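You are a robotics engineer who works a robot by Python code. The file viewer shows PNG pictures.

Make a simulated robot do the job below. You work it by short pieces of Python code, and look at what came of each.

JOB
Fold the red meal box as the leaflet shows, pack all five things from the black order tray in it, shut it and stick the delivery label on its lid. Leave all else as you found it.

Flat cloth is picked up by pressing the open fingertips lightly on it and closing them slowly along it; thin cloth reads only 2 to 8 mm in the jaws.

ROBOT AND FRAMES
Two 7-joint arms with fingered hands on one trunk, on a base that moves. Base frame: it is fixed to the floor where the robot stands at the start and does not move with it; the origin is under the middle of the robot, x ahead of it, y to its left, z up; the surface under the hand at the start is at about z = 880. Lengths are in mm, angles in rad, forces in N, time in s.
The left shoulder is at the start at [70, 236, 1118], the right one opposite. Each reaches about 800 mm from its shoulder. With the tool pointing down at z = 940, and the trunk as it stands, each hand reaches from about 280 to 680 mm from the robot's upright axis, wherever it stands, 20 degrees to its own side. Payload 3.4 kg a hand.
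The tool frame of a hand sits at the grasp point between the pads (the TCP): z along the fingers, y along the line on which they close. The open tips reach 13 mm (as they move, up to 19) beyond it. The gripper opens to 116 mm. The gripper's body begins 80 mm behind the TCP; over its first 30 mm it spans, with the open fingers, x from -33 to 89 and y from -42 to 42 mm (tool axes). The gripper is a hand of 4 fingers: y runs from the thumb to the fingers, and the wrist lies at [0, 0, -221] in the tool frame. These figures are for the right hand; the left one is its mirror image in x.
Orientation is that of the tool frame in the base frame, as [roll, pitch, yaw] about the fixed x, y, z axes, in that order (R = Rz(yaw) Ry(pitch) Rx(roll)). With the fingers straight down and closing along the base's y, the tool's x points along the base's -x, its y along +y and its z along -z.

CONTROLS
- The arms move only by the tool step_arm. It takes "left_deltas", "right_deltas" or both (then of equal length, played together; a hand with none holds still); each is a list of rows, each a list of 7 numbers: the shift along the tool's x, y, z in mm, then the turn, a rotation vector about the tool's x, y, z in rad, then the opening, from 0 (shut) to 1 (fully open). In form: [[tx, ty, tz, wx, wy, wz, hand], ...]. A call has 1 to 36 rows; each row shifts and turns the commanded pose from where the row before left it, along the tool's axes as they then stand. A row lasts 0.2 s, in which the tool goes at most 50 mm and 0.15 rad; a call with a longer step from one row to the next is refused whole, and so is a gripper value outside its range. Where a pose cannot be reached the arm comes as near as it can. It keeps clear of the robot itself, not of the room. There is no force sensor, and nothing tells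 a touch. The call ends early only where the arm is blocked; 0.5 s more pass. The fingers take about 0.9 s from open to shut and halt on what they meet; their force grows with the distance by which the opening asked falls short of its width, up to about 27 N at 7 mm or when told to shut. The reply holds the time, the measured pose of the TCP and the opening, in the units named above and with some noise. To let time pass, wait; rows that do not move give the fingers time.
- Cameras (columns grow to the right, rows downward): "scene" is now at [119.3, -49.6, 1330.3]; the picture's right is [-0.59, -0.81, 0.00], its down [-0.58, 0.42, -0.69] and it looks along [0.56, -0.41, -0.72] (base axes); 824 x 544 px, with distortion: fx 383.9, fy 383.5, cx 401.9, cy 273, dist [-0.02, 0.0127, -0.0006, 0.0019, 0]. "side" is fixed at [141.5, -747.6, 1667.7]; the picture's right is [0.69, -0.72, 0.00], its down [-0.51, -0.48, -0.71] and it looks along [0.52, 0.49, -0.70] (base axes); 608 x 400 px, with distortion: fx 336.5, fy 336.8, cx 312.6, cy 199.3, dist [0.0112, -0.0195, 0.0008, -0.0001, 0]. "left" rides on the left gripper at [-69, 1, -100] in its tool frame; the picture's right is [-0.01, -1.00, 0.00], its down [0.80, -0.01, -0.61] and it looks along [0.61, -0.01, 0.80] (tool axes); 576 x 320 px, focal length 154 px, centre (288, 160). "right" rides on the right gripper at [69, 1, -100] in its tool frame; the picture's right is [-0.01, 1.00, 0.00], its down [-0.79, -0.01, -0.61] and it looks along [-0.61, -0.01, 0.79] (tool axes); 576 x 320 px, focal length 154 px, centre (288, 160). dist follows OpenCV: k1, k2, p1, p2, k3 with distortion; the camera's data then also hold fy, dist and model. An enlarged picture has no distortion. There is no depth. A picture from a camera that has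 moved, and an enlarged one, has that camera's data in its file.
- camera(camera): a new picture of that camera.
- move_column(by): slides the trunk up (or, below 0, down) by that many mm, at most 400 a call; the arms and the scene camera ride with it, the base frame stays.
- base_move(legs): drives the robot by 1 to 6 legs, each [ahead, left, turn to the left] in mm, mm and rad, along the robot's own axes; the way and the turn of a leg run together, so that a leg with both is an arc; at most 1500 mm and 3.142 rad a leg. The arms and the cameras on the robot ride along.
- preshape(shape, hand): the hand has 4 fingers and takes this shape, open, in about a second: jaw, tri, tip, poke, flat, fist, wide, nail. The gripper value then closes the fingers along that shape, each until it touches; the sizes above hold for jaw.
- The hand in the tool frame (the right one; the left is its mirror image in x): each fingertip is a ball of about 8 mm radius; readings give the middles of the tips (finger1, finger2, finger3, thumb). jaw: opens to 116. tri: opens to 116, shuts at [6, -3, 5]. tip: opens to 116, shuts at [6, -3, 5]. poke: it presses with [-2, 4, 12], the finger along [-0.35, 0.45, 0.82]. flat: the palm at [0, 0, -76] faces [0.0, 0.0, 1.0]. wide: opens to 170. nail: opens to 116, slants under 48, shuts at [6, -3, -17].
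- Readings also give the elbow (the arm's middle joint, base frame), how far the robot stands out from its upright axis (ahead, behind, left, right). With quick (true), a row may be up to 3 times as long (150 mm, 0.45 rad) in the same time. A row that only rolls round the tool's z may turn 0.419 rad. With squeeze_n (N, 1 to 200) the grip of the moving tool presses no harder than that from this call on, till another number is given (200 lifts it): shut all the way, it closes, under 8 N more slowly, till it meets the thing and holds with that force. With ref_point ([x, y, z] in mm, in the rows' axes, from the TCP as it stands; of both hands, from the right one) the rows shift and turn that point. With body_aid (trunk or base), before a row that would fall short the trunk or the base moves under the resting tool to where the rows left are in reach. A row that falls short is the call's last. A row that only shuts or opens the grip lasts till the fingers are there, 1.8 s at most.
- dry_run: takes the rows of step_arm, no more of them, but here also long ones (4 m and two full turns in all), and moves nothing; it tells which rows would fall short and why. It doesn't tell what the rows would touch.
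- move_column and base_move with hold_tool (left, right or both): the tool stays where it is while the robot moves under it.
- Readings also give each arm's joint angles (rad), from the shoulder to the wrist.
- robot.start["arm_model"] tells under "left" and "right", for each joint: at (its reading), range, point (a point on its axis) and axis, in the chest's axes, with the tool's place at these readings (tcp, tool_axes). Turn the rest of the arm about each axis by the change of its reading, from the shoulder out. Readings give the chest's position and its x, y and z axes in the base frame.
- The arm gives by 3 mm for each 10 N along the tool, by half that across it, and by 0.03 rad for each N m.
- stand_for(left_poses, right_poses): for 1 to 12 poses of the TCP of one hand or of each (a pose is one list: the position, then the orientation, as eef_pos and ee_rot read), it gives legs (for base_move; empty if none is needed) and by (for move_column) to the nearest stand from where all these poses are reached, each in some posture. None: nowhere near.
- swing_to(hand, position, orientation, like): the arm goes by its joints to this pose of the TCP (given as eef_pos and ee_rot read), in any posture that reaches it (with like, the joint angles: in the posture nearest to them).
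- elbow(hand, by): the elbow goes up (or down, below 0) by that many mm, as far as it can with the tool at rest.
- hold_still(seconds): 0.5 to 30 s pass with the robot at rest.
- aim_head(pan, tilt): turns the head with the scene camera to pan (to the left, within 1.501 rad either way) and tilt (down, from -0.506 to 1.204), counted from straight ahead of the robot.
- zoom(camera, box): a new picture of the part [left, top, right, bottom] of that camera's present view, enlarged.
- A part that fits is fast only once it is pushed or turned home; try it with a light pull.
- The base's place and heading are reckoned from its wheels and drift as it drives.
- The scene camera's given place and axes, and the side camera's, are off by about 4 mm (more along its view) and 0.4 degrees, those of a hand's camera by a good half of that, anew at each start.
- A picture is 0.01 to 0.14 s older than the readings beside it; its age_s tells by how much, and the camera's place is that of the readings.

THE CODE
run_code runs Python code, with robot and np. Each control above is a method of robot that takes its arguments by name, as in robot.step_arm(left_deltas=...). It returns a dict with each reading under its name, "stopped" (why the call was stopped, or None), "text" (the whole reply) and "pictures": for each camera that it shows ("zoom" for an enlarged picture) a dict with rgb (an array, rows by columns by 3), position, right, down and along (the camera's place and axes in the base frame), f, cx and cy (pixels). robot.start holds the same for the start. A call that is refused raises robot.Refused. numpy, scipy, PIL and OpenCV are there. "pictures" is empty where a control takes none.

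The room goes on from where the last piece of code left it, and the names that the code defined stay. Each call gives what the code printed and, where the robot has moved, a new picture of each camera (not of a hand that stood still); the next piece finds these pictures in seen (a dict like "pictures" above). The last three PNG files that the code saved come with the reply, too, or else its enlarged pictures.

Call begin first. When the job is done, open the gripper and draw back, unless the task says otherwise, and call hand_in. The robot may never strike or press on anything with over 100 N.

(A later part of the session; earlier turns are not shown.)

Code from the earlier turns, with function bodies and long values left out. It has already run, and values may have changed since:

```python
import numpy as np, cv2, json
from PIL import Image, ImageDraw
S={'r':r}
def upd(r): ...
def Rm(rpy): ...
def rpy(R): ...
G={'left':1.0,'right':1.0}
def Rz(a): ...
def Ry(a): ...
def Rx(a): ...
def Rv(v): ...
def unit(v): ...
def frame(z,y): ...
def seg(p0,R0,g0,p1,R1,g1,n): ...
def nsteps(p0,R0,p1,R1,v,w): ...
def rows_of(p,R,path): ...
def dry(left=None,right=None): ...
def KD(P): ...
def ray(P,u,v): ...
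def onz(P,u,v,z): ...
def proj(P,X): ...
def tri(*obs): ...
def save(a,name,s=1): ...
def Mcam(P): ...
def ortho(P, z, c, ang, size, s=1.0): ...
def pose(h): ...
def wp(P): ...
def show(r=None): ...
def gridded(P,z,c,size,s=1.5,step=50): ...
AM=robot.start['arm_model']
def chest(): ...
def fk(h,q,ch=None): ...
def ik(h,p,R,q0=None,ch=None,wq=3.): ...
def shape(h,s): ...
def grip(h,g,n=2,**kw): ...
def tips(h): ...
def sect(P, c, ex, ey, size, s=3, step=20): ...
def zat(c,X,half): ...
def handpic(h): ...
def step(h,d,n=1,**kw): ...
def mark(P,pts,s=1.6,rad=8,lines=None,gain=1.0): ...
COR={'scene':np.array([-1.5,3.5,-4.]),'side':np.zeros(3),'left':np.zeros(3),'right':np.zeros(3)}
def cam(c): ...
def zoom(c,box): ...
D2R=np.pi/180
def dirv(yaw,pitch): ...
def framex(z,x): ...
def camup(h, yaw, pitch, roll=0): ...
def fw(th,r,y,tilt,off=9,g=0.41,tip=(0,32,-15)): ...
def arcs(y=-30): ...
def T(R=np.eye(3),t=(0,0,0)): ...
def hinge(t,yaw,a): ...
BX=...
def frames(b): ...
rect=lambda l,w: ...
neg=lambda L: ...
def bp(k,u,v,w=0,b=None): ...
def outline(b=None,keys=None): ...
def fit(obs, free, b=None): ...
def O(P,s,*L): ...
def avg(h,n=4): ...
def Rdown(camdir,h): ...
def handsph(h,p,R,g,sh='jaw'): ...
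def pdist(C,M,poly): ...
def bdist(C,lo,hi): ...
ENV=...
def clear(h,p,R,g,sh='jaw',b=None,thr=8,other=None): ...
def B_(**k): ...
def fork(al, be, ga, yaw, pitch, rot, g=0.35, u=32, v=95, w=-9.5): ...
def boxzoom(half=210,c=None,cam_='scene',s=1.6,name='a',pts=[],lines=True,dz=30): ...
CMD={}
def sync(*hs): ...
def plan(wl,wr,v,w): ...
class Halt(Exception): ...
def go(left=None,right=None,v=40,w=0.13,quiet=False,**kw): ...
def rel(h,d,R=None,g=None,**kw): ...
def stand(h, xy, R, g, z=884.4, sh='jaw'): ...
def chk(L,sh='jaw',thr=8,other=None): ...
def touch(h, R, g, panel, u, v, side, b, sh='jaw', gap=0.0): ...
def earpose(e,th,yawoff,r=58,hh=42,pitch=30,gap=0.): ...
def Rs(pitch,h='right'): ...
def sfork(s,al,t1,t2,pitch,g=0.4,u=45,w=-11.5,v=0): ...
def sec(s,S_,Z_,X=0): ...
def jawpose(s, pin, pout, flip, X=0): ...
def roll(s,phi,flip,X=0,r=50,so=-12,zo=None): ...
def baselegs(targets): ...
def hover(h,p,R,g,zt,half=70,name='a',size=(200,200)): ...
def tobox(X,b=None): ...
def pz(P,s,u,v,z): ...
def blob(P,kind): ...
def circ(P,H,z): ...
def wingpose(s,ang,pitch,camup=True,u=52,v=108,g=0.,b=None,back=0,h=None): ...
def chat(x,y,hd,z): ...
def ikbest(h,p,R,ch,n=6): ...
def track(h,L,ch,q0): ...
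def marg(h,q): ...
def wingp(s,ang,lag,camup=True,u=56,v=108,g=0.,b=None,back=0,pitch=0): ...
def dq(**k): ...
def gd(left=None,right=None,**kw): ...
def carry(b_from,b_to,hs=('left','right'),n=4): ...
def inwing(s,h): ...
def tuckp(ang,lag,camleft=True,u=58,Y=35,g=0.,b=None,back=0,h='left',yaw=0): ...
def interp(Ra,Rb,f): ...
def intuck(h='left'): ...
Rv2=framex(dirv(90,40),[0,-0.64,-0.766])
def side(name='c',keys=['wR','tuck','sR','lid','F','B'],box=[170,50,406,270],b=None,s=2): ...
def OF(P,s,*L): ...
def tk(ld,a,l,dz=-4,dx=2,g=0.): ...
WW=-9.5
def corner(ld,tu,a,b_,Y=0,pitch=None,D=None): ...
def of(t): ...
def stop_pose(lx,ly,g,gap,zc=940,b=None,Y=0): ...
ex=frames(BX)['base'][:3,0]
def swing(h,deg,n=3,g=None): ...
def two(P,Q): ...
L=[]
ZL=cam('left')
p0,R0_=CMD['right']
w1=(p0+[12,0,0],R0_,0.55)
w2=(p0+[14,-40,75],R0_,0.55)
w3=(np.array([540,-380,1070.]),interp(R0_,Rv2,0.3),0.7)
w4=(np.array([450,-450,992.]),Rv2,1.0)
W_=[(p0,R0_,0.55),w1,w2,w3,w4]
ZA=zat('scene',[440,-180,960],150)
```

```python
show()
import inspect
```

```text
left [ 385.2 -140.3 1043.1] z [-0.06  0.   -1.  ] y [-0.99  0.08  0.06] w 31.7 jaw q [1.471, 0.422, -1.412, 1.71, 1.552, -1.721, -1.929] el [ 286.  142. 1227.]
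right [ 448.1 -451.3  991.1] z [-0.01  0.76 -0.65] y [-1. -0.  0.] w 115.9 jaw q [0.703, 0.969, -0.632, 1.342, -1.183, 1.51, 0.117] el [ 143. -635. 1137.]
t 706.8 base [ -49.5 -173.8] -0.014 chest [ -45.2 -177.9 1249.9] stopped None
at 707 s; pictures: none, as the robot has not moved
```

```python
Ps=cam('scene'); save(Ps['rgb'],'a') if False else Image.fromarray(Ps['rgb']).resize((1236,816)).save('a.png')
Zd=zat('scene',[930,120,940],130); Image.fromarray(Zd['rgb']).save('b.png')
Zs=zat('side',[930,120,940],150); Image.fromarray(Zs['rgb']).save('c.png')
print(Zd['rgb'].shape,Zs['rgb'].shape,Ps['position'],Zs['position'],COR,ENV)
```

```text
(543, 824, 3) (397, 608, 3) [  92.52  -176.539 1473.   ] [ 380.74 -658.76 1667.7 ] {'scene': array([-1.5,  3.5, -4. ]), 'side': array([0., 0., 0.]), 'left': array([0., 0., 0.]), 'right': array([0., 0., 0.])} {'granite': ([345, -333, 0], [1100, 1500, 882]), 'steel': ([348, -1500, 0], [1100, -330, 850]), 'trays': ([825, -600, 0], [1100, -385, 960]), 'disp': ([880, 60, 0], [1050, 190, 965])}
at 707 s; pictures: a.png, b.png, c.png
```

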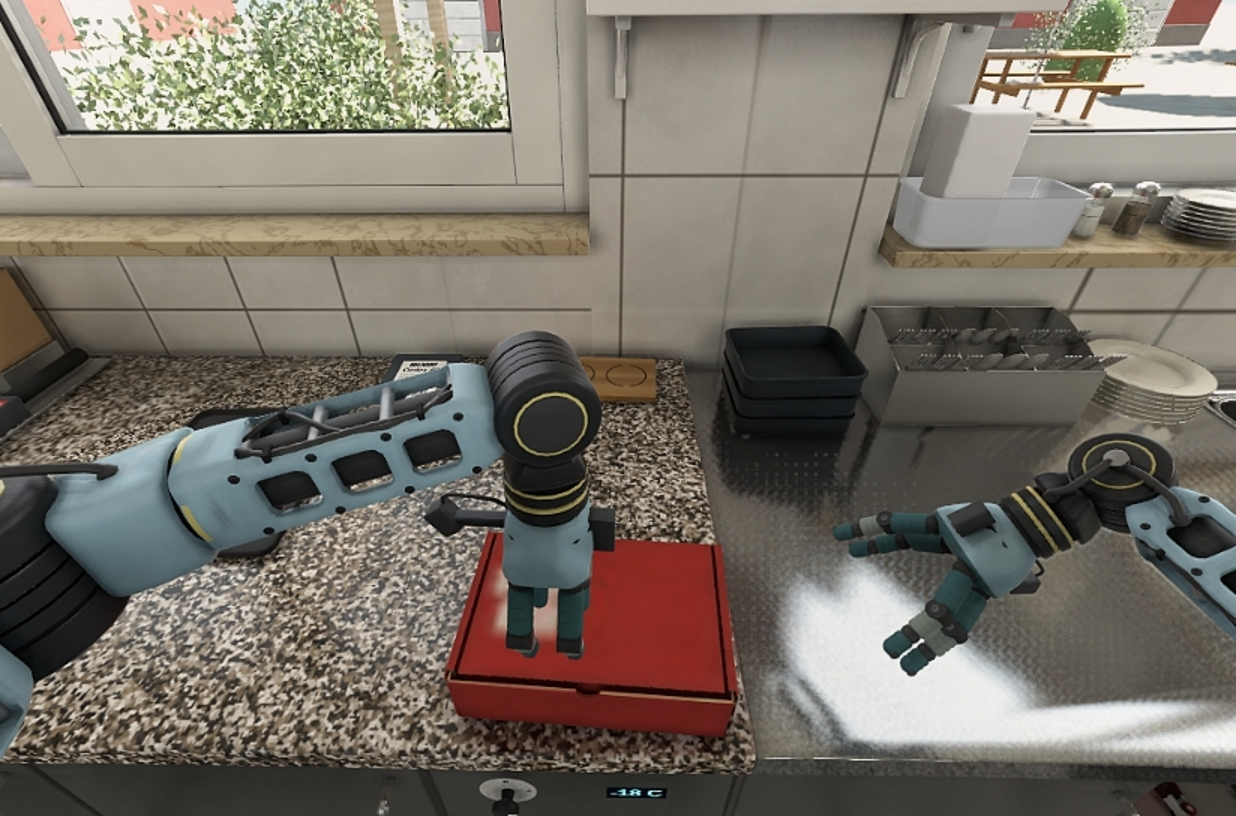

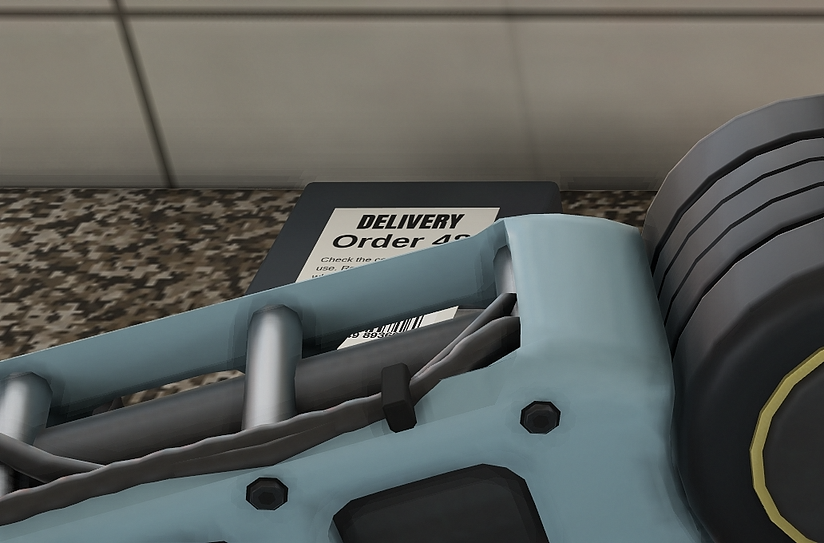

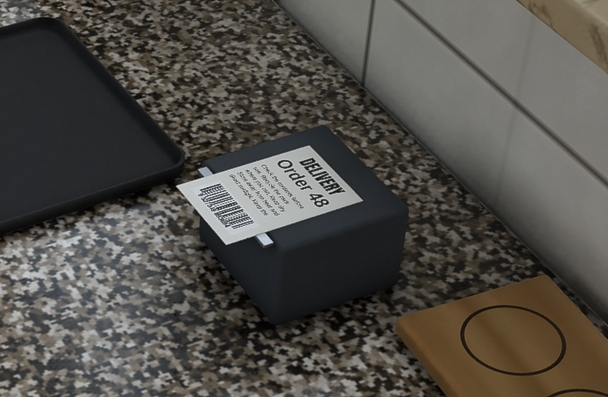

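```python
Zs=zat('side',[900,120,950],85); Image.fromarray(Zs['rgb']).resize((1216,int(Zs['rgb'].shape[0]*2)),Image.BICUBIC).save('c.png')
p0,R0=pose('left')
Rl=framex(dirv(0,55),[0,-1,0])  # camera (tool -x) at left
for p in ([480,120,1060],[560,120,1040],[620,120,1020]):
    print(p,dq(left=[([385,-100,1080],None,None),(p,Rl,0.5)]))
print(AM['left']['range'])
```

```text
[480, 120, 1060] every row is in reach
[560, 120, 1040] every row is in reach
[620, 120, 1020] every row is in reach
[[-1.15192, 2.96706], [-0.40143, 2.56563], [-2.56563, 2.56563], [0.03491, 2.51327], [-2.86234, 2.86234], [-2.00713, 2.00713], [-3.00197, 3.00197]]
at 707 s; pictures: scene, side, c.png
```

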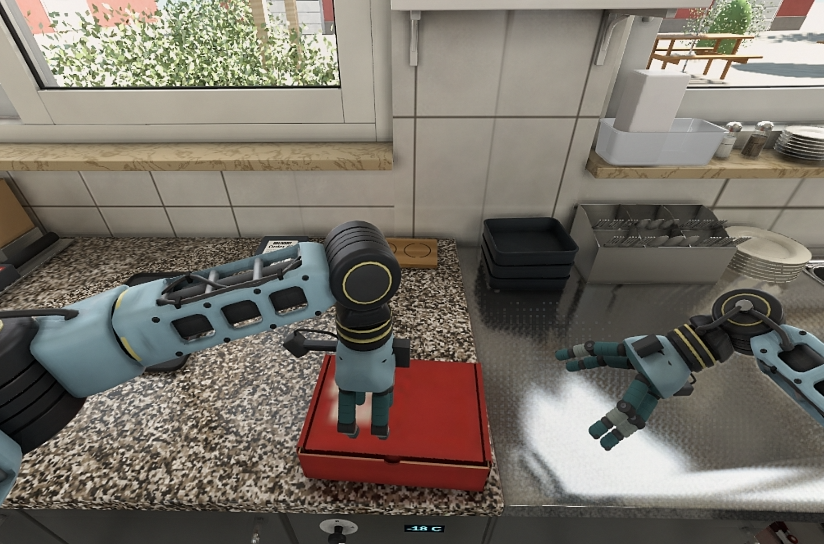

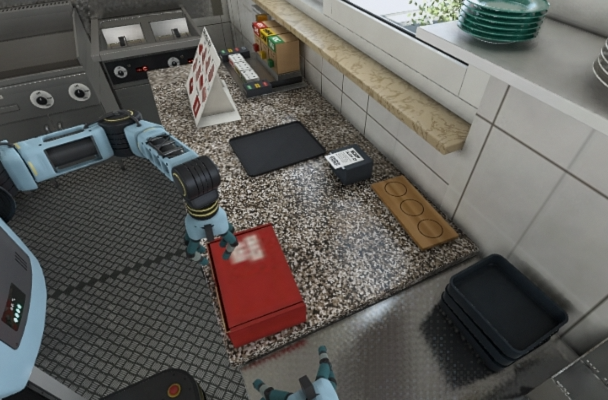

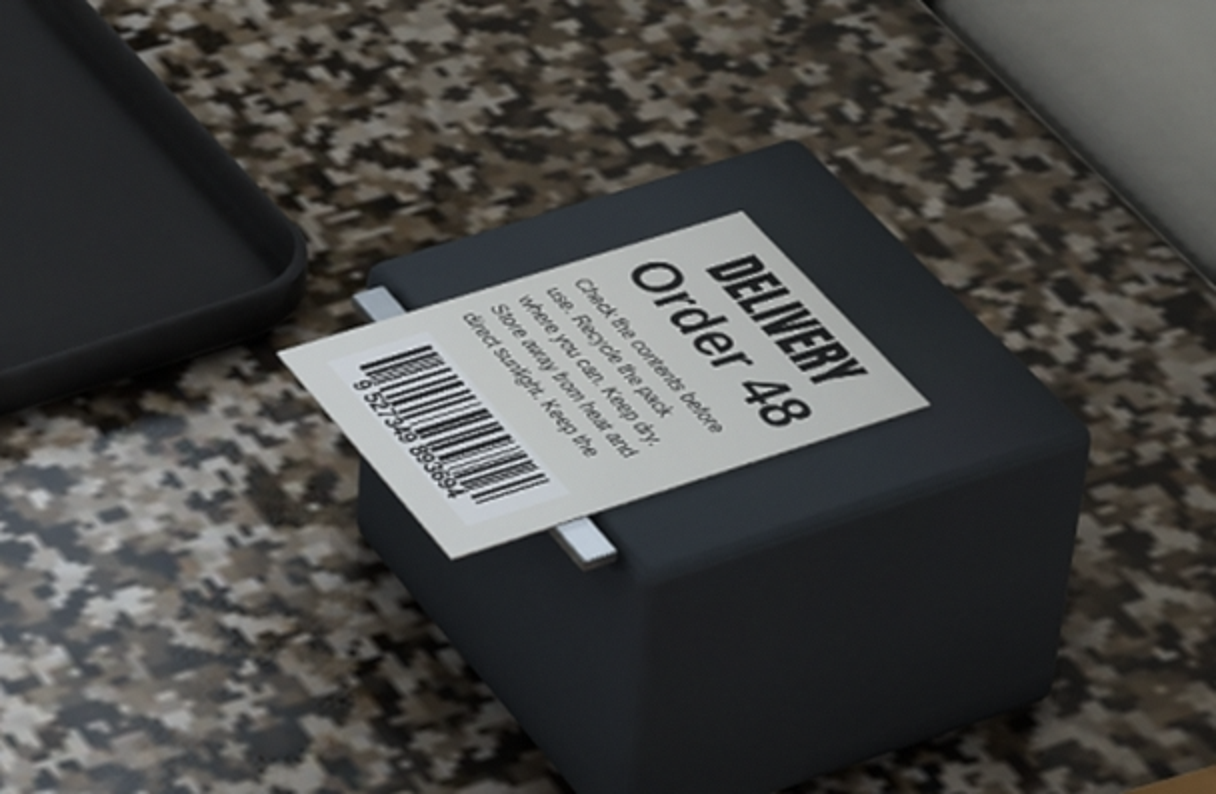

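```python
Zs_l=Zs
gd(left=[([385,-100,1080],None,None),([620,200,1020],framex(dirv(0,45),[0,-1,0]),0.5)])
Zd=zat('scene',[900,120,950],90); Image.fromarray(Zd['rgb']).resize((1236,int(Zd['rgb'].shape[0]*1.5)),Image.BICUBIC).save('a.png')
Zl=zat('left',[900,120,950],100); Image.fromarray(Zl['rgb']).resize((Zl['rgb'].shape[1]*2,Zl['rgb'].shape[0]*2),Image.BICUBIC).save('b.png')
print(Zd['rgb'].shape,Zl['rgb'].shape)
```

```text
left at [ 621.5  195.4 1021.4] err [ 1.5 -4.6  1.4] rot 0.007 w 57.5 q [ 1.24  1.09 -1.35  1.48  1.03 -0.77 -2.57]
(543, 824, 3) (320, 576, 3)
at 710 s; pictures: scene, left, side, a.png, b.png
```

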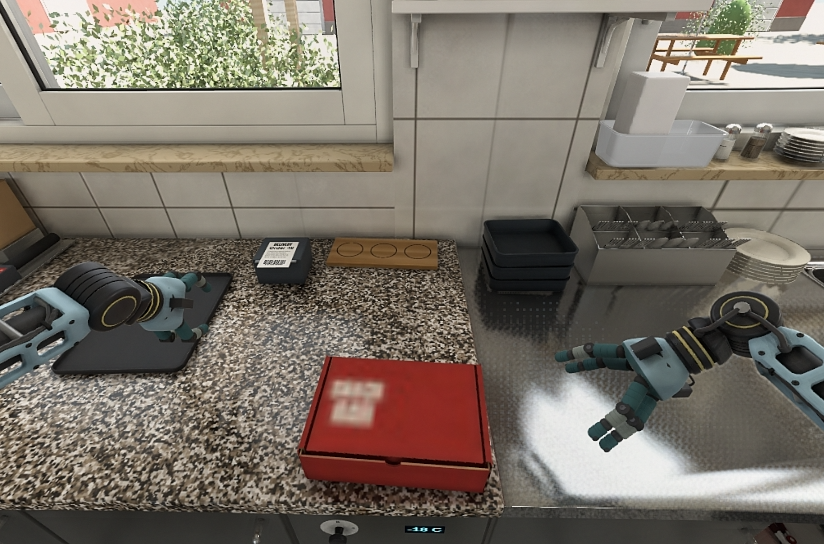

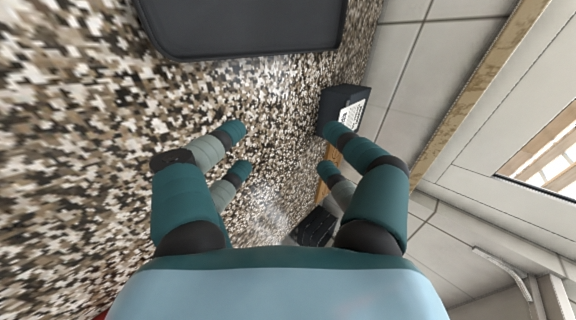

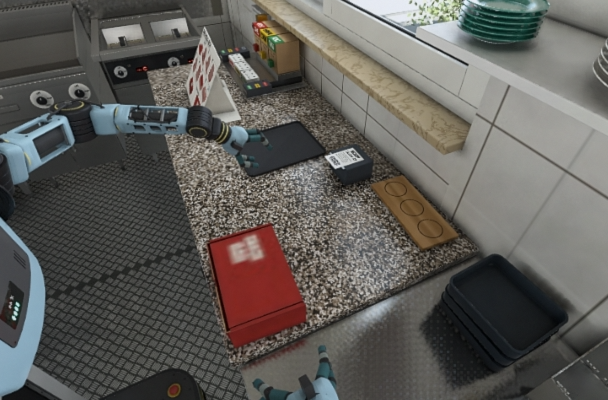

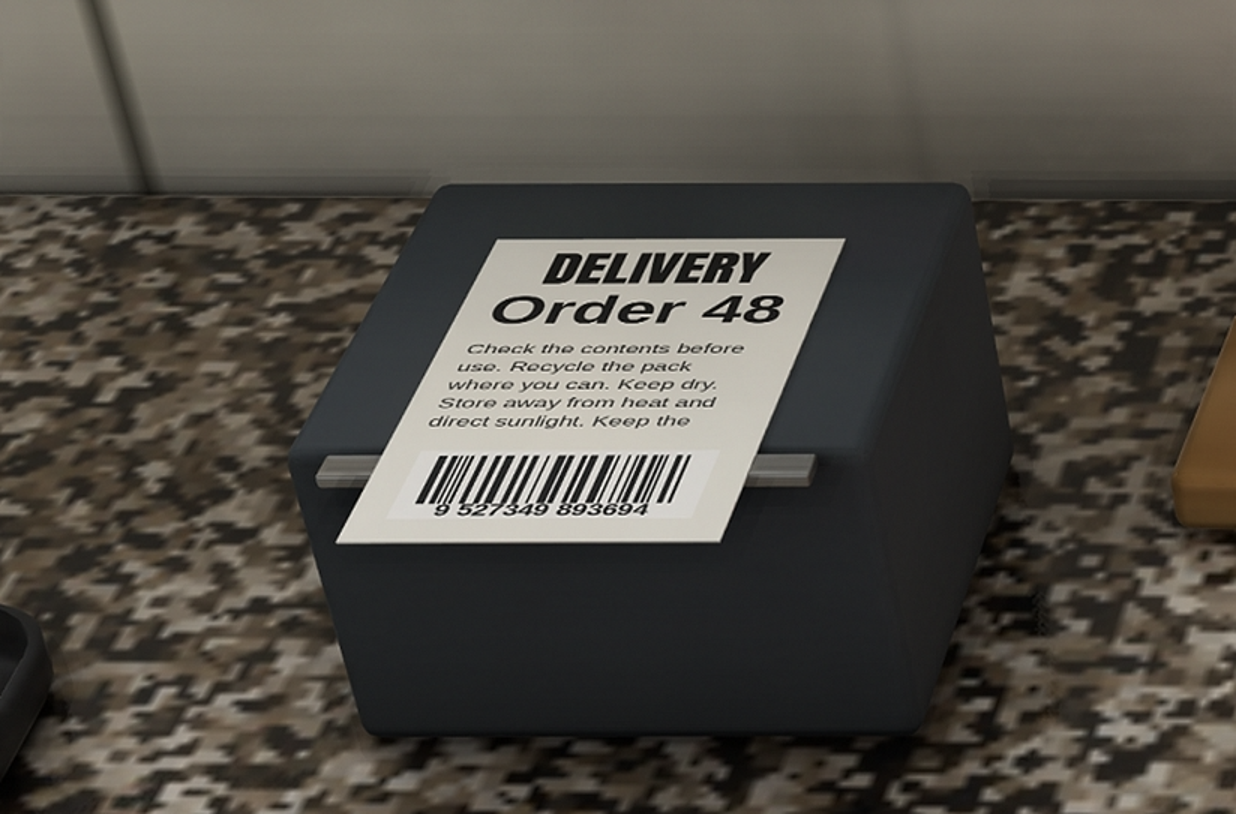

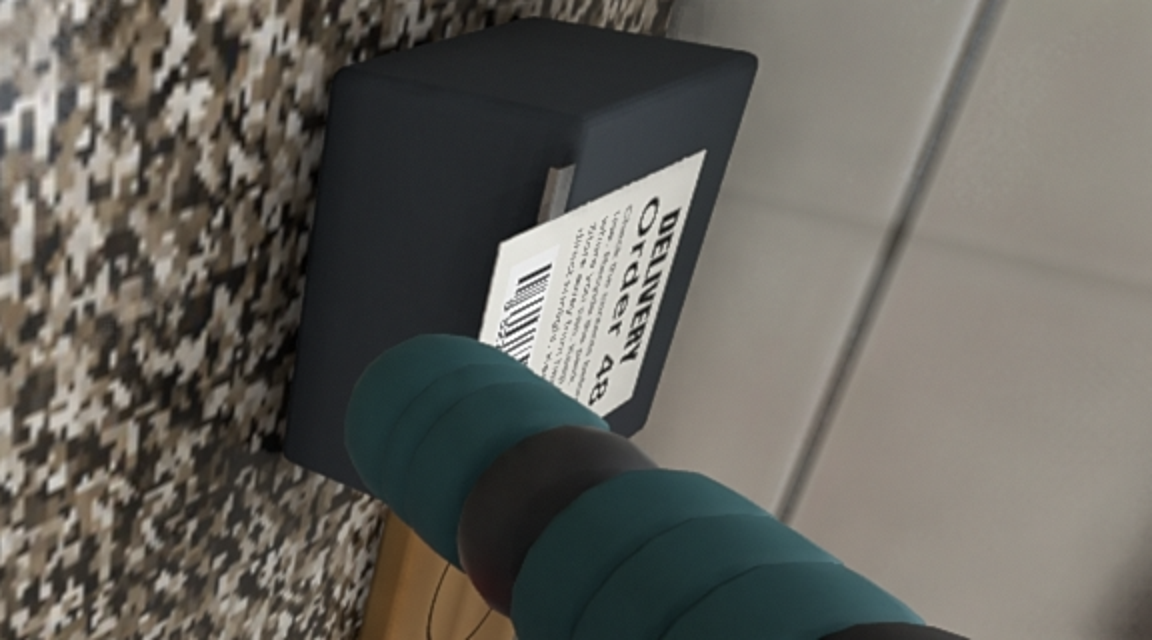

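```python
def u_(P,s,u,v): return (P,(u+.5)/s-.5,(v+.5)/s-.5)
nl=[u_(Zd,1.5,336,543),u_(Zs_l,2,277,352),u_(Zl,2,499,243)]
fl=[u_(Zd,1.5,497,239),u_(Zs_l,2,743,211),u_(Zl,2,706,149)]
nr=[u_(Zd,1.5,721,542),u_(Zs_l,2,451,559)]
fr=[u_(Zd,1.5,846,239),u_(Zs_l,2,930,405)]
for n,o in dict(nl=nl,fl=fl,nr=nr,fr=fr).items():
    print(n,tri(*o[:2]), tri(o[0],o[2]) if len(o)>2 else '')
print('disp front-left top',tri(u_(Zd,1.5,290,452),u_(Zl,2,580,118)),'bottom',tri(u_(Zd,1.5,368,735),u_(Zl,2,338,70)))
print('bar left',tri(u_(Zd,1.5,315,477),u_(Zl,2,556,168)))
for z in (950,955,960):
    print(z,[pz(Zd,1.5,u,v,z).round(1) for u,v in [(336,543),(721,542),(846,239),(497,239),(750,475),(365,475),(760,452)]])
Zb=zat('scene',[461,-175,964],130); Image.fromarray(Zb['rgb']).resize((1236,int(Zb['rgb'].shape[0]*1.5)),Image.BICUBIC).save('a.png')
```

```text
nl (array([841.857, 160.972, 957.085]), [1.2, 1.2]) (array([839.722, 160.491, 954.999]), [4.0, 4.0])
fl (array([954.919, 158.645, 958.665]), [1.8, 1.8]) (array([956.396, 159.131, 954.713]), [4.5, 4.5])
nr (array([840.291,  84.231, 957.728]), [1.2, 1.2]) 
fr (array([953.005,  82.141, 959.332]), [1.7, 1.7]) 
disp front-left top (array([876.901, 181.242, 951.412]), [4.7, 4.7]) bottom (array([873.802, 180.565, 881.686]), [3.7, 3.7])
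bar left (array([864.941, 172.243, 953.484]), [4.4, 4.4])
950 [array([853.9, 166.8, 950. ]), array([853.3,  89.2, 950. ]), array([971.4,  88.4, 950. ]), array([972.4, 166.1, 950. ]), array([877.4,  88.8, 950. ]), array([878.4, 168.1, 950. ]), array([886. ,  88.6, 950. ])]
955 [array([846.6, 163.6, 955. ]), array([846. ,  86.7, 955. ]), array([963.1,  85.9, 955. ]), array([964. , 162.9, 955. ]), array([870. ,  86.3, 955. ]), array([871. , 164.9, 955. ]), array([878.4,  86.1, 955. ])]
960 [array([839.4, 160.3, 960. ]), array([838.8,  84.2, 960. ]), array([954.7,  83.4, 960. ]), array([955.7, 159.7, 960. ]), array([862.5,  83.8, 960. ]), array([863.5, 161.6, 960. ]), array([870.9,  83.6, 960. ])]
at 710 s; pictures: a.png
```

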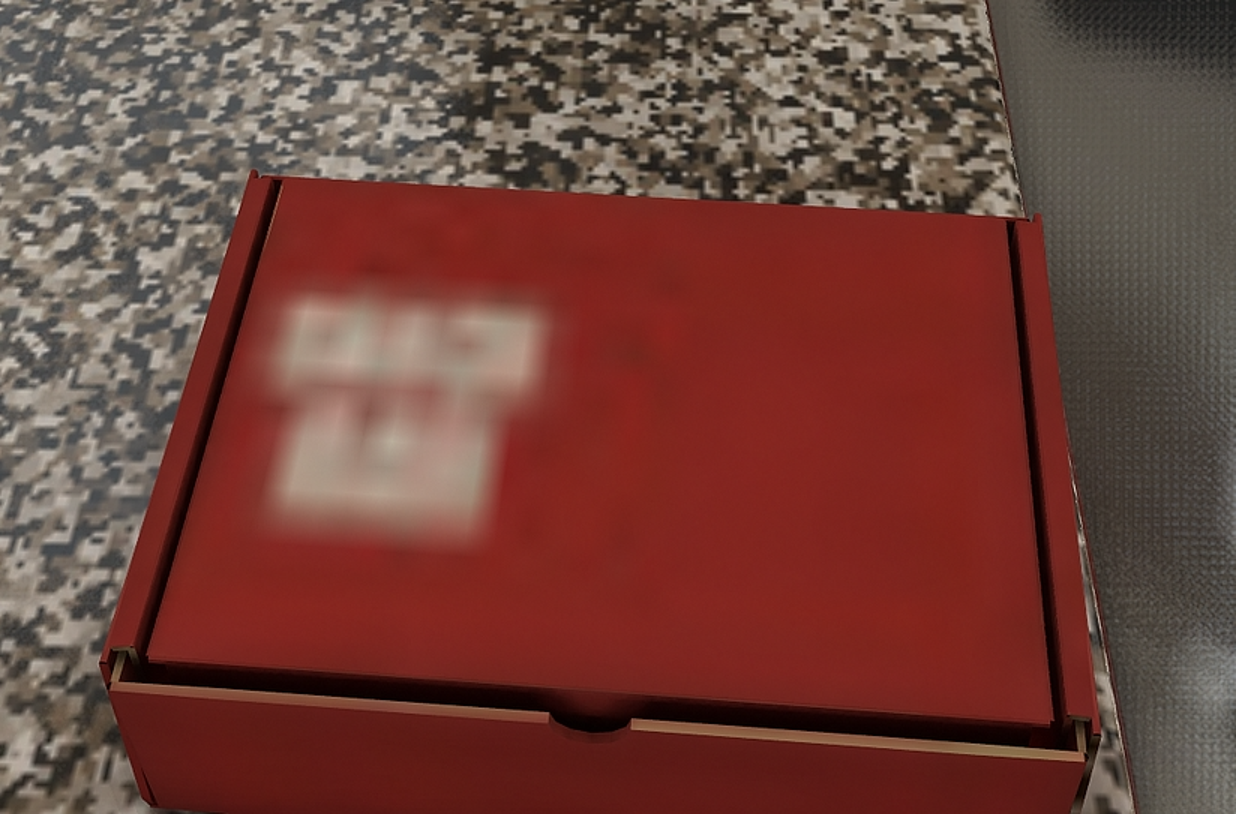

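```python
def Rlab(yaw,pitch,cs=1): return framex(dirv(yaw,pitch),Rz(yaw*D2R)@np.array([0,-cs,0]))
q0=np.array(S['r']['left_joint angles'])
for bx,by,cz in [(40,-174,1245),(40,-174,1170),(45,-174,1120),(45,-120,1170),(55,-120,1200)]:
    ch=chat(bx,by,-0.8,cz); q=q0; print(bx,by,cz)
    for p,R in [([760,122,975],Rlab(0,15)),([850,122,957],Rlab(0,8)),([850,122,1000],Rlab(0,8)),([600,0,1050],Rlab(0,25)),([414,-191,1005],Rlab(-4.5,25))]:
        q,e=ik('left',np.array(p,float),R,q,ch,wq=1.); a,B,J=fk('left',q,ch)
        print('  ',p,round(e,1),q.round(2),np.round(J[3]) if len(J)>3 else '')
print(S['r'].keys())
print(S['r']['text'])
```

```text
40 -174 1245
   [760, 122, 975] 0.0 [ 0.58  0.66 -0.7   1.35 -0.2  -0.43 -2.04] [ 258.  214. 1067.]
   [850, 122, 957] 1.8 [ 1.    0.14 -0.24  0.21 -0.06  0.24 -2.81] [ 357.   91. 1123.]
   [850, 122, 1000] 0.0 [ 0.84  0.24 -0.32  0.67  0.02 -0.04 -2.76] [ 331.  116. 1087.]
   [600, 0, 1050] 0.0 [ 0.12  0.27 -0.33  2.21 -0.16 -1.19 -2.68] [172. 125. 984.]
   [414, -191, 1005] 0.0 [-0.16  0.11 -1.1   2.27 -0.99 -1.35 -2.31] [ 82.  68. 972.]
40 -174 1170
   [760, 122, 975] 0.0 [ 0.84  0.86 -0.97  1.52  0.01 -0.58 -1.96] [ 271.  253. 1051.]
   [850, 122, 957] 0.0 [ 0.91  0.42 -0.73  0.81 -0.4  -0.19 -1.93] [ 330.  154. 1030.]
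   [850, 122, 1000] 0.0 [ 1.    0.53 -0.88  0.95 -0.15 -0.29 -2.01] [ 332.  178. 1051.]
   [600, 0, 1050] 0.0 [ 0.86  0.91 -0.92  2.28  0.24 -1.38 -2.01] [ 267.  262. 1061.]
   [414, -191, 1005] 0.0 [ 0.62  0.19 -1.4   2.38 -0.51 -1.99 -2.04] [275.  83. 949.]
45 -174 1120
   [760, 122, 975] 0.0 [ 0.98  0.94 -1.06  1.61  0.16 -0.65 -1.99] [ 278.  268. 1032.]
   [850, 122, 957] 0.0 [ 1.02  0.58 -0.96  1.01 -0.14 -0.33 -1.93] [ 334.  190. 1008.]
   [850, 122, 1000] 0.0 [ 1.12  0.64 -1.04  1.08  0.04 -0.4  -2.02] [ 337.  203. 1031.]
   [600, 0, 1050] 0.0 [ 1.14  0.96 -1.04  2.3   0.44 -1.44 -1.96] [ 287.  271. 1059.]
   [414, -191, 1005] 0.0 [ 1.82  0.12 -1.75  2.42  0.71 -1.99 -1.  ] [ 385.   63. 1182.]
45 -120 1170
   [760, 122, 975] 0.0 [ 0.9   0.79 -1.08  1.56 -0.06 -0.71 -1.86] [ 293.  291. 1051.]
   [850, 122, 957] 0.0 [ 0.97  0.42 -0.97  0.9  -0.5  -0.35 -1.64] [ 341.  205. 1037.]
   [850, 122, 1000] 0.0 [ 1.05  0.5  -1.06  1.02 -0.26 -0.43 -1.78] [ 344.  223. 1057.]
   [600, 0, 1050] 0.0 [ 1.    0.74 -1.1   2.23  0.19 -1.51 -1.93] [ 311.  280. 1063.]
   [414, -191, 1005] 0.0 [ 0.6  -0.01 -1.43  2.19 -0.57 -1.99 -2.06] [275.  82. 947.]
55 -120 1200
   [760, 122, 975] 0.0 [ 0.82  0.79 -1.06  1.56 -0.17 -0.69 -1.79] [ 294.  290. 1066.]
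   [850, 122, 957] 0.0 [ 0.91  0.41 -0.95  0.88 -0.68 -0.34 -1.49] [ 344.  202. 1053.]
   [850, 122, 1000] 0.0 [ 0.99  0.5  -1.05  1.03 -0.4  -0.43 -1.65] [ 347.  224. 1073.]
   [600, 0, 1050] 0.0 [ 0.91  0.76 -1.12  2.25  0.09 -1.49 -1.9 ] [ 308.  283. 1076.]
   [414, -191, 1005] 0.0 [ 0.63  0.03 -1.53  2.17 -0.54 -1.99 -1.92] [291.  95. 980.]
dict_keys(['stopped', 'text', 'time_s', 'left_eef_pos', 'left_ee_rot', 'left_width', 'left_shape', 'left_fingertips', 'left_joint angles', 'left_elbow', 'right_eef_pos', 'right_ee_rot', 'right_width', 'right_shape', 'right_fingertips', 'right_joint angles', 'right_elbow', "left joints allow a turn about the tool's z of", 'trunk travel left (down, up)', 'robot x, y, heading', 'stands out', 'chest position', 'chest axes', 'head pan, tilt', 'pictures'])
time_s: 710.5
left_eef_pos: [651.2, -21.1, 1021.4]
left_ee_rot: [-2.357, 0.004, -1.913]
left_width: 57.5
left_shape: jaw
left_fingertips: [[-19.0, 37.0, 4.3], [19.3, 36.8, 5.1], [18.7, -36.5, 5.0], [-19.0, -37.2, 5.1]]
left_joint angles: [1.237, 1.093, -1.351, 1.484, 1.028, -0.773, -2.569]
left_elbow: [260.3, 211.5, 1209.6]
right_eef_pos: [275.8, -572.5, 991.9]
right_ee_rot: [3.135, 0.867, -1.909]
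right_width: 115.9
right_shape: jaw
right_fingertips: [[18.9, 66.0, 4.7], [-18.8, 66.1, 3.3], [-19.4, -65.6, 5.0], [18.1, -65.5, 5.2]]
right_joint angles: [0.698, 0.965, -0.635, 1.335, -1.185, 1.506, 0.108]
right_elbow: [-77.5, -642.0, 1137.6]
left joints allow a turn about the tool's z of: [0.524, -6.283]
trunk travel left (down, up): [-757.0, 183.0]
robot x, y, heading: [-104.2, -147.6, -0.351]
stands out: [706.0, 263.0, 530.0, 523.0]
chest position: [-101.8, -151.6, 1253.0]
chest axes: [[0.9391, -0.3437, -0.0028], [0.3437, 0.9391, 0.0001], [0.0026, -0.001, 1.0]]
head pan, tilt: [0.002, 0.62]
at 710 s; pictures: none, as the robot has not moved
```

```python
gd(left=([600,150,1110],Rlab(0,30),0.3),right=([440,-470,1090],None,None))
r=upd(robot.move_column(by=-80)); sync(); 
r=upd(robot.base_move(legs=baselegs([(42,-160)]))); sync(); show()
Zd=zat('scene',[900,120,950],90); Image.fromarray(Zd['rgb']).resize((1236,int(Zd['rgb'].shape[0]*1.5)),Image.BICUBIC).save('a.png')
```

```text
left at [ 600.4  146.6 1109.7] err [ 0.4 -3.4 -0.3] rot 0.004 w 34.7 q [ 1.24  1.22 -1.26  1.85  0.69 -0.82 -2.2 ]
right at [ 440.2 -469.7 1088.7] err [ 0.2  0.3 -1.3] rot 0.008 w 115.9 q [ 0.83  1.06 -0.56  1.42 -1.1   1.66  0.28]
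left [ 692.4  160.6 1029.7] z [ 0.87 -0.   -0.5 ] y [-0.5  -0.   -0.87] w 34.7 jaw q [1.248, 1.215, -1.272, 1.854, 0.681, -0.813, -2.189] el [ 239.  315. 1137.]
right [ 529.4 -454.1 1009.1] z [-0.01  0.76 -0.65] y [-1. -0.  0.] w 115.9 jaw q [0.829, 1.058, -0.56, 1.419, -1.107, 1.655, 0.274] el [ 233. -630. 1085.]
t 715.7 base [  40.1 -163.1] -0.015 chest [  45.1 -163.2 1168.4] stopped None
at 716 s; pictures: scene, right, left, side, a.png
```

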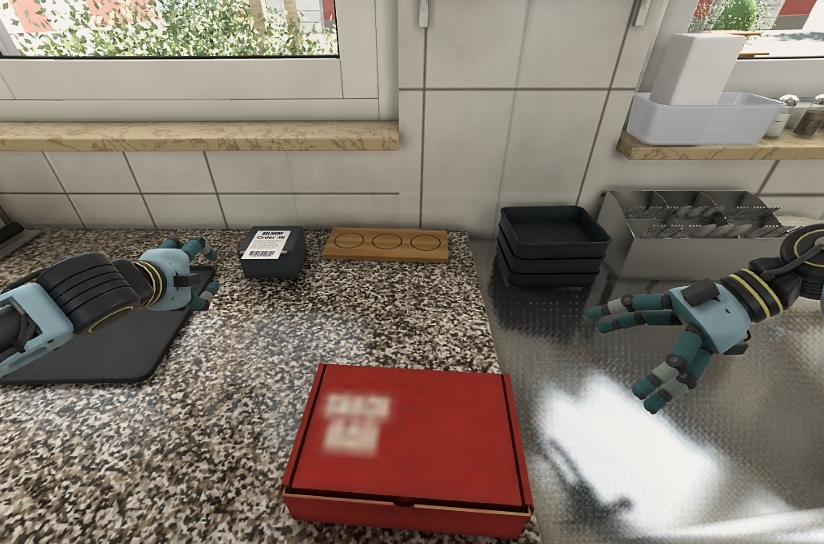

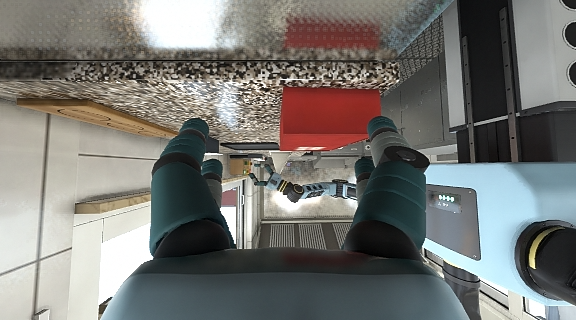

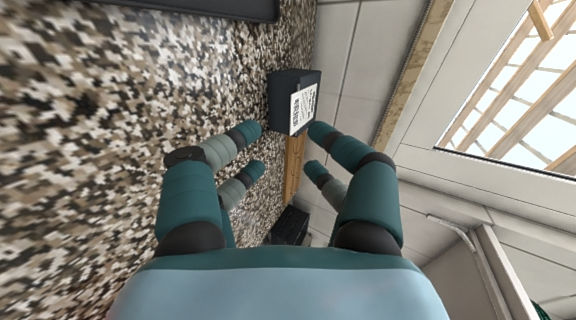

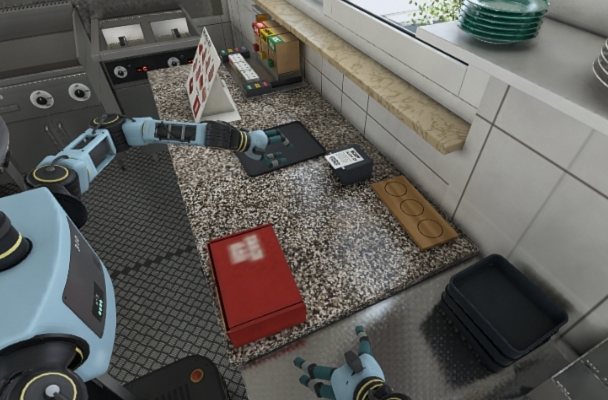

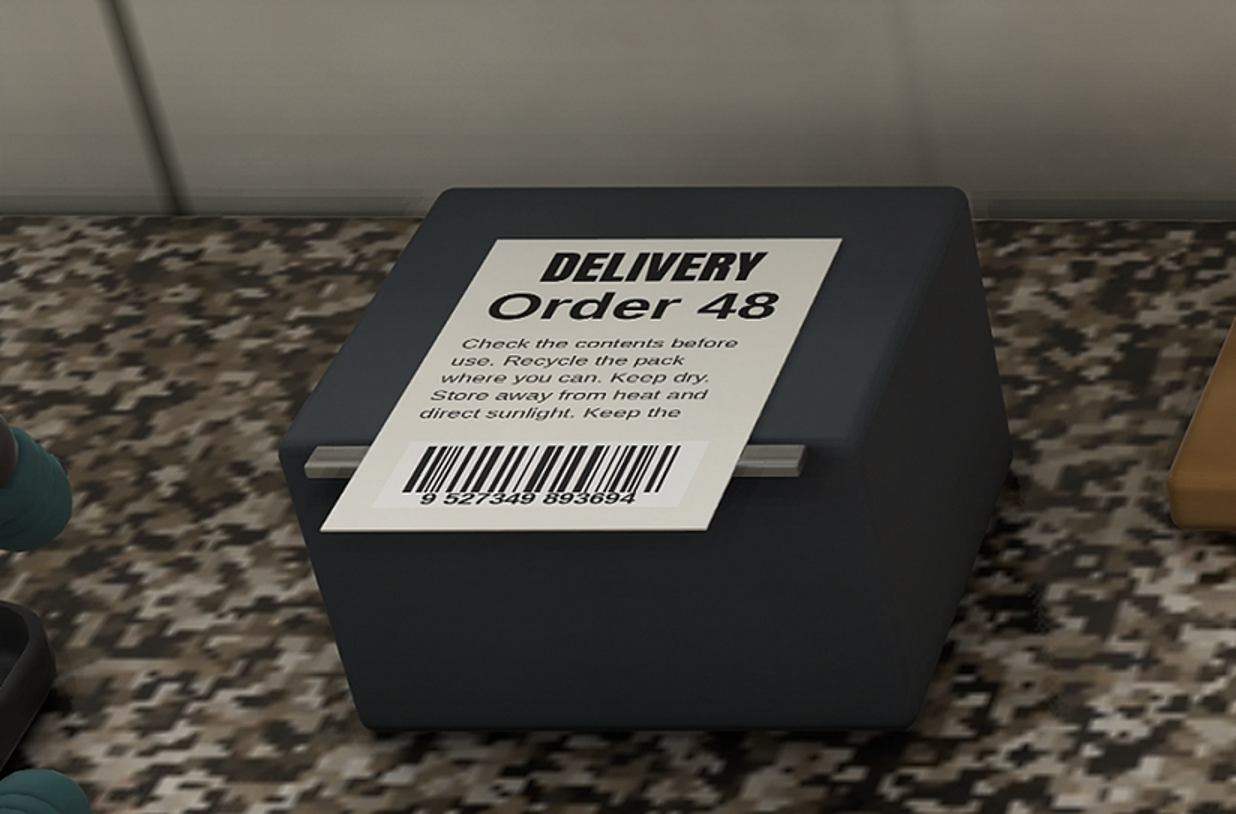

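```python
print([pz(Zd,1.5,u,v,957).round(1) for u,v in [(320,530),(707,529),(842,239),(497,239)]])
ENV['disp']=([875,60,0],[1000,185,955]); ENV['bar']=([864,70,950],[876,175,956])
Rg=Rlab(0,8)
print(clear('left',np.array([790,122,967.]),Rg,0.25,thr=30))
print(clear('left',np.array([847,122,957.]),Rg,0.2,thr=30))
gd(left=[([760,122,1000],Rlab(0,15),0.25),([795,122,967],Rg,0.25)],v=25)
show()
Zl=cam('left'); Zl2=zat('left',[850,122,957],65); Image.fromarray(Zl2['rgb']).resize((1152,Zl2['rgb'].shape[0]*2),Image.BICUBIC).save('b.png')
Zd=zat('scene',[850,120,950],90); Image.fromarray(mark(Zd,tips('left'),1.5)).save('a.png')
Zs=zat('side',[850,120,950],85); Image.fromarray(mark(Zs,tips('left'),2)).save('c.png')
```

```text
[array([843.9, 163.7, 957. ]), array([843.4,  87.1, 957. ]), array([959.9,  86.6, 957. ]), array([960.8, 163.1, 957. ])]

granite:fin++ 27, disp:tip++ 18, bar:tip++ 12
left at [794.4 123.1 968.6] err [-0.6  1.1  1.6] rot 0.006 w 29.6 q [ 0.92  0.77 -1.1   1.33 -0.36 -0.48 -1.58]
left [794.4 123.1 968.6] z [ 0.99 -0.   -0.14] y [-0.14 -0.   -0.99] w 29.6 jaw q [0.92, 0.77, -1.1, 1.332, -0.36, -0.485, -1.58] el [ 297.  241. 1050.]
right [ 530.  -454.2 1008.7] z [-0.01  0.76 -0.65] y [-1. -0.  0.] w 115.9 jaw q [0.827, 1.059, -0.559, 1.422, -1.105, 1.653, 0.274] el [ 233. -630. 1085.]
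t 717.5 base [  40.1 -163.1] -0.015 chest [  47.  -163.2 1168. ] stopped None
at 718 s; pictures: scene, left, side, b.png, a.png, c.png
```

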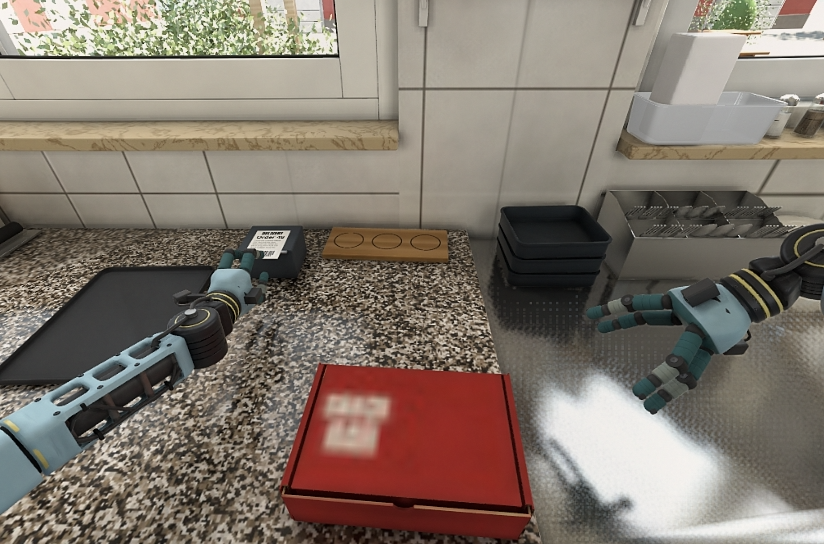

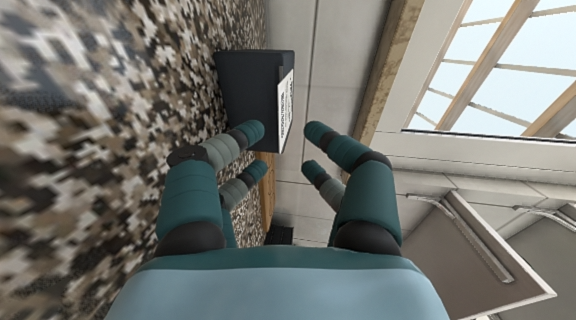

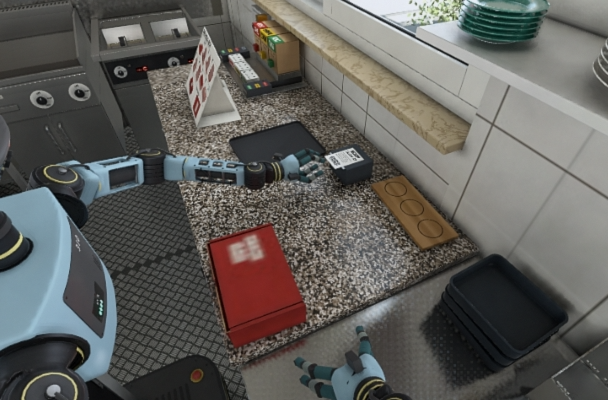

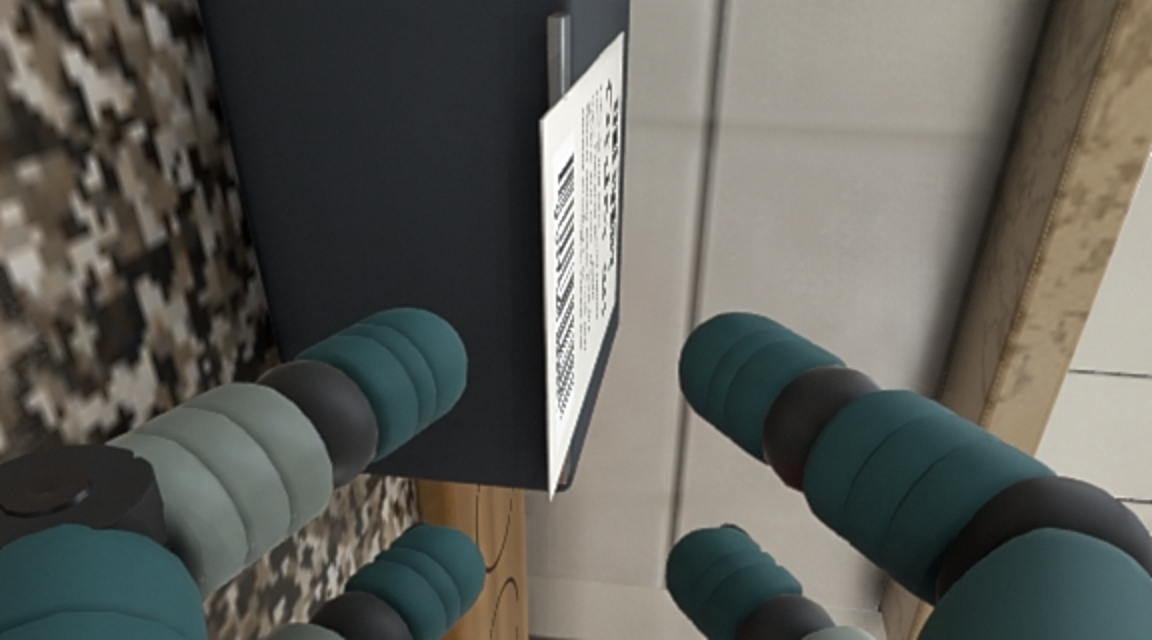

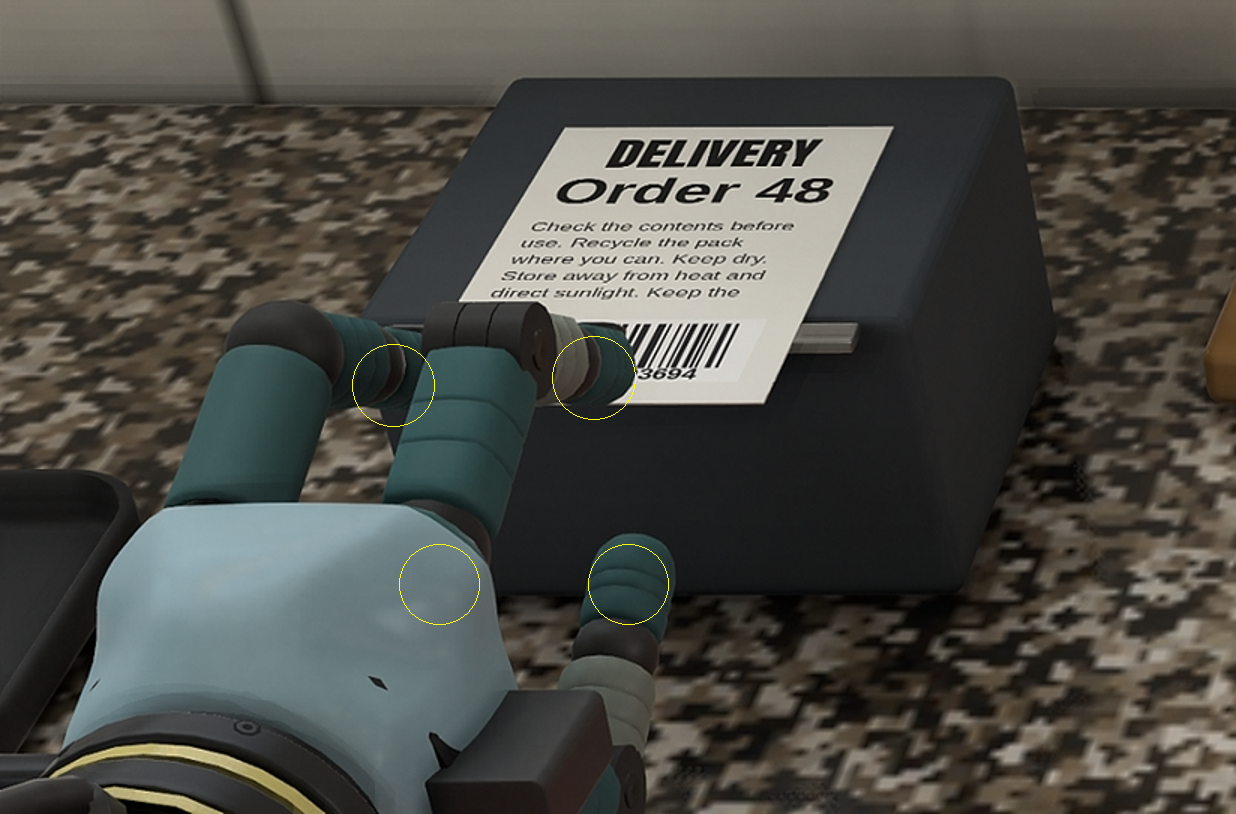

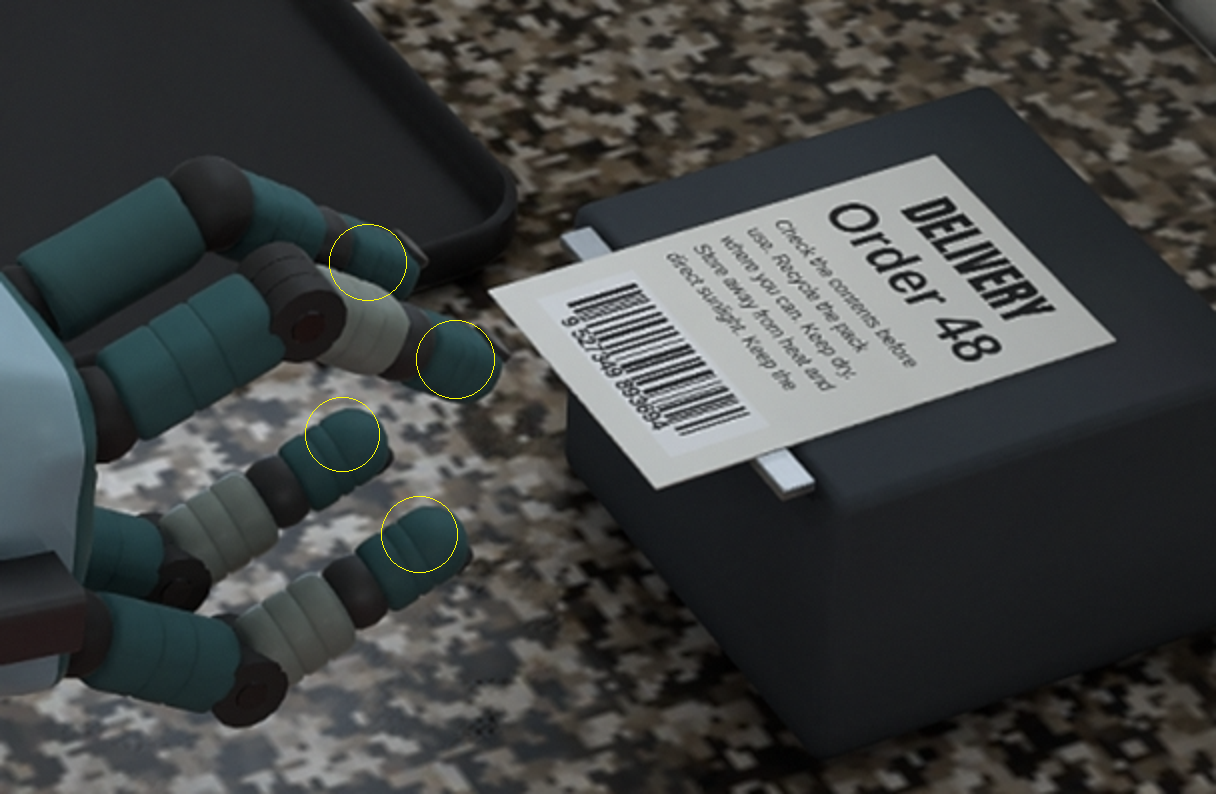

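```python
T=tips('left'); print(T.round(1))
lr=[u_(Zd,1.5,636,573),u_(Zs,2,432,543),u_(Zl2,2,440,568)]
nr=[u_(Zd,1.5,765,403),u_(Zs,2,657,489),u_(Zl2,2,552,501)]
for i,j in [(0,1),(0,2),(1,2)]:
    a=tri(lr[i],lr[j]); b=tri(nr[i],nr[j]); print(i,j,a,b,(b[0]-a[0]).round(1))
print('nl',tri(u_(Zs,2,488,288),u_(Zl2,2,541,120)), 'tip ul',tri(u_(Zs,2,380,268),u_(Zl2,2,735,366)),'tip ll',tri(u_(Zs,2,354,444),u_(Zl2,2,410,362)))
print('bar',tri(u_(Zs,2,560,238),u_(Zl2,2,555,14)))
Image.fromarray(mark(Zl2,T,2)).save('b.png')
```

```text
[[796.4 142.3 945.3]
 [794.9 104.1 946.2]
 [802.3 103.5 990.4]
 [802.3 142.6 988.9]]
0 1 (array([797.28 , 102.48 , 945.838]), [1.3, 1.3]) (array([841.483,  85.644, 956.808]), [1.6, 1.6]) [ 44.2 -16.8  11. ]
0 2 (array([796.911, 102.881, 944.664]), [2.2, 2.2]) (array([841.912,  85.984, 954.916]), [2.8, 2.8]) [ 45.  -16.9  10.3]
1 2 (array([796.798, 102.344, 943.307]), [1.0, 1.0]) (array([841.249,  85.549, 953.456]), [1.2, 1.2]) [ 44.5 -16.8  10.1]
nl (array([842.196, 161.606, 953.537]), [1.7, 1.7]) tip ul (array([803.594, 139.275, 987.533]), [1.3, 1.3]) tip ll (array([797.363, 139.204, 942.973]), [1.2, 1.2])
bar (array([867.015, 173.633, 951.187]), [1.4, 1.4])
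at 718 s; pictures: b.png
```

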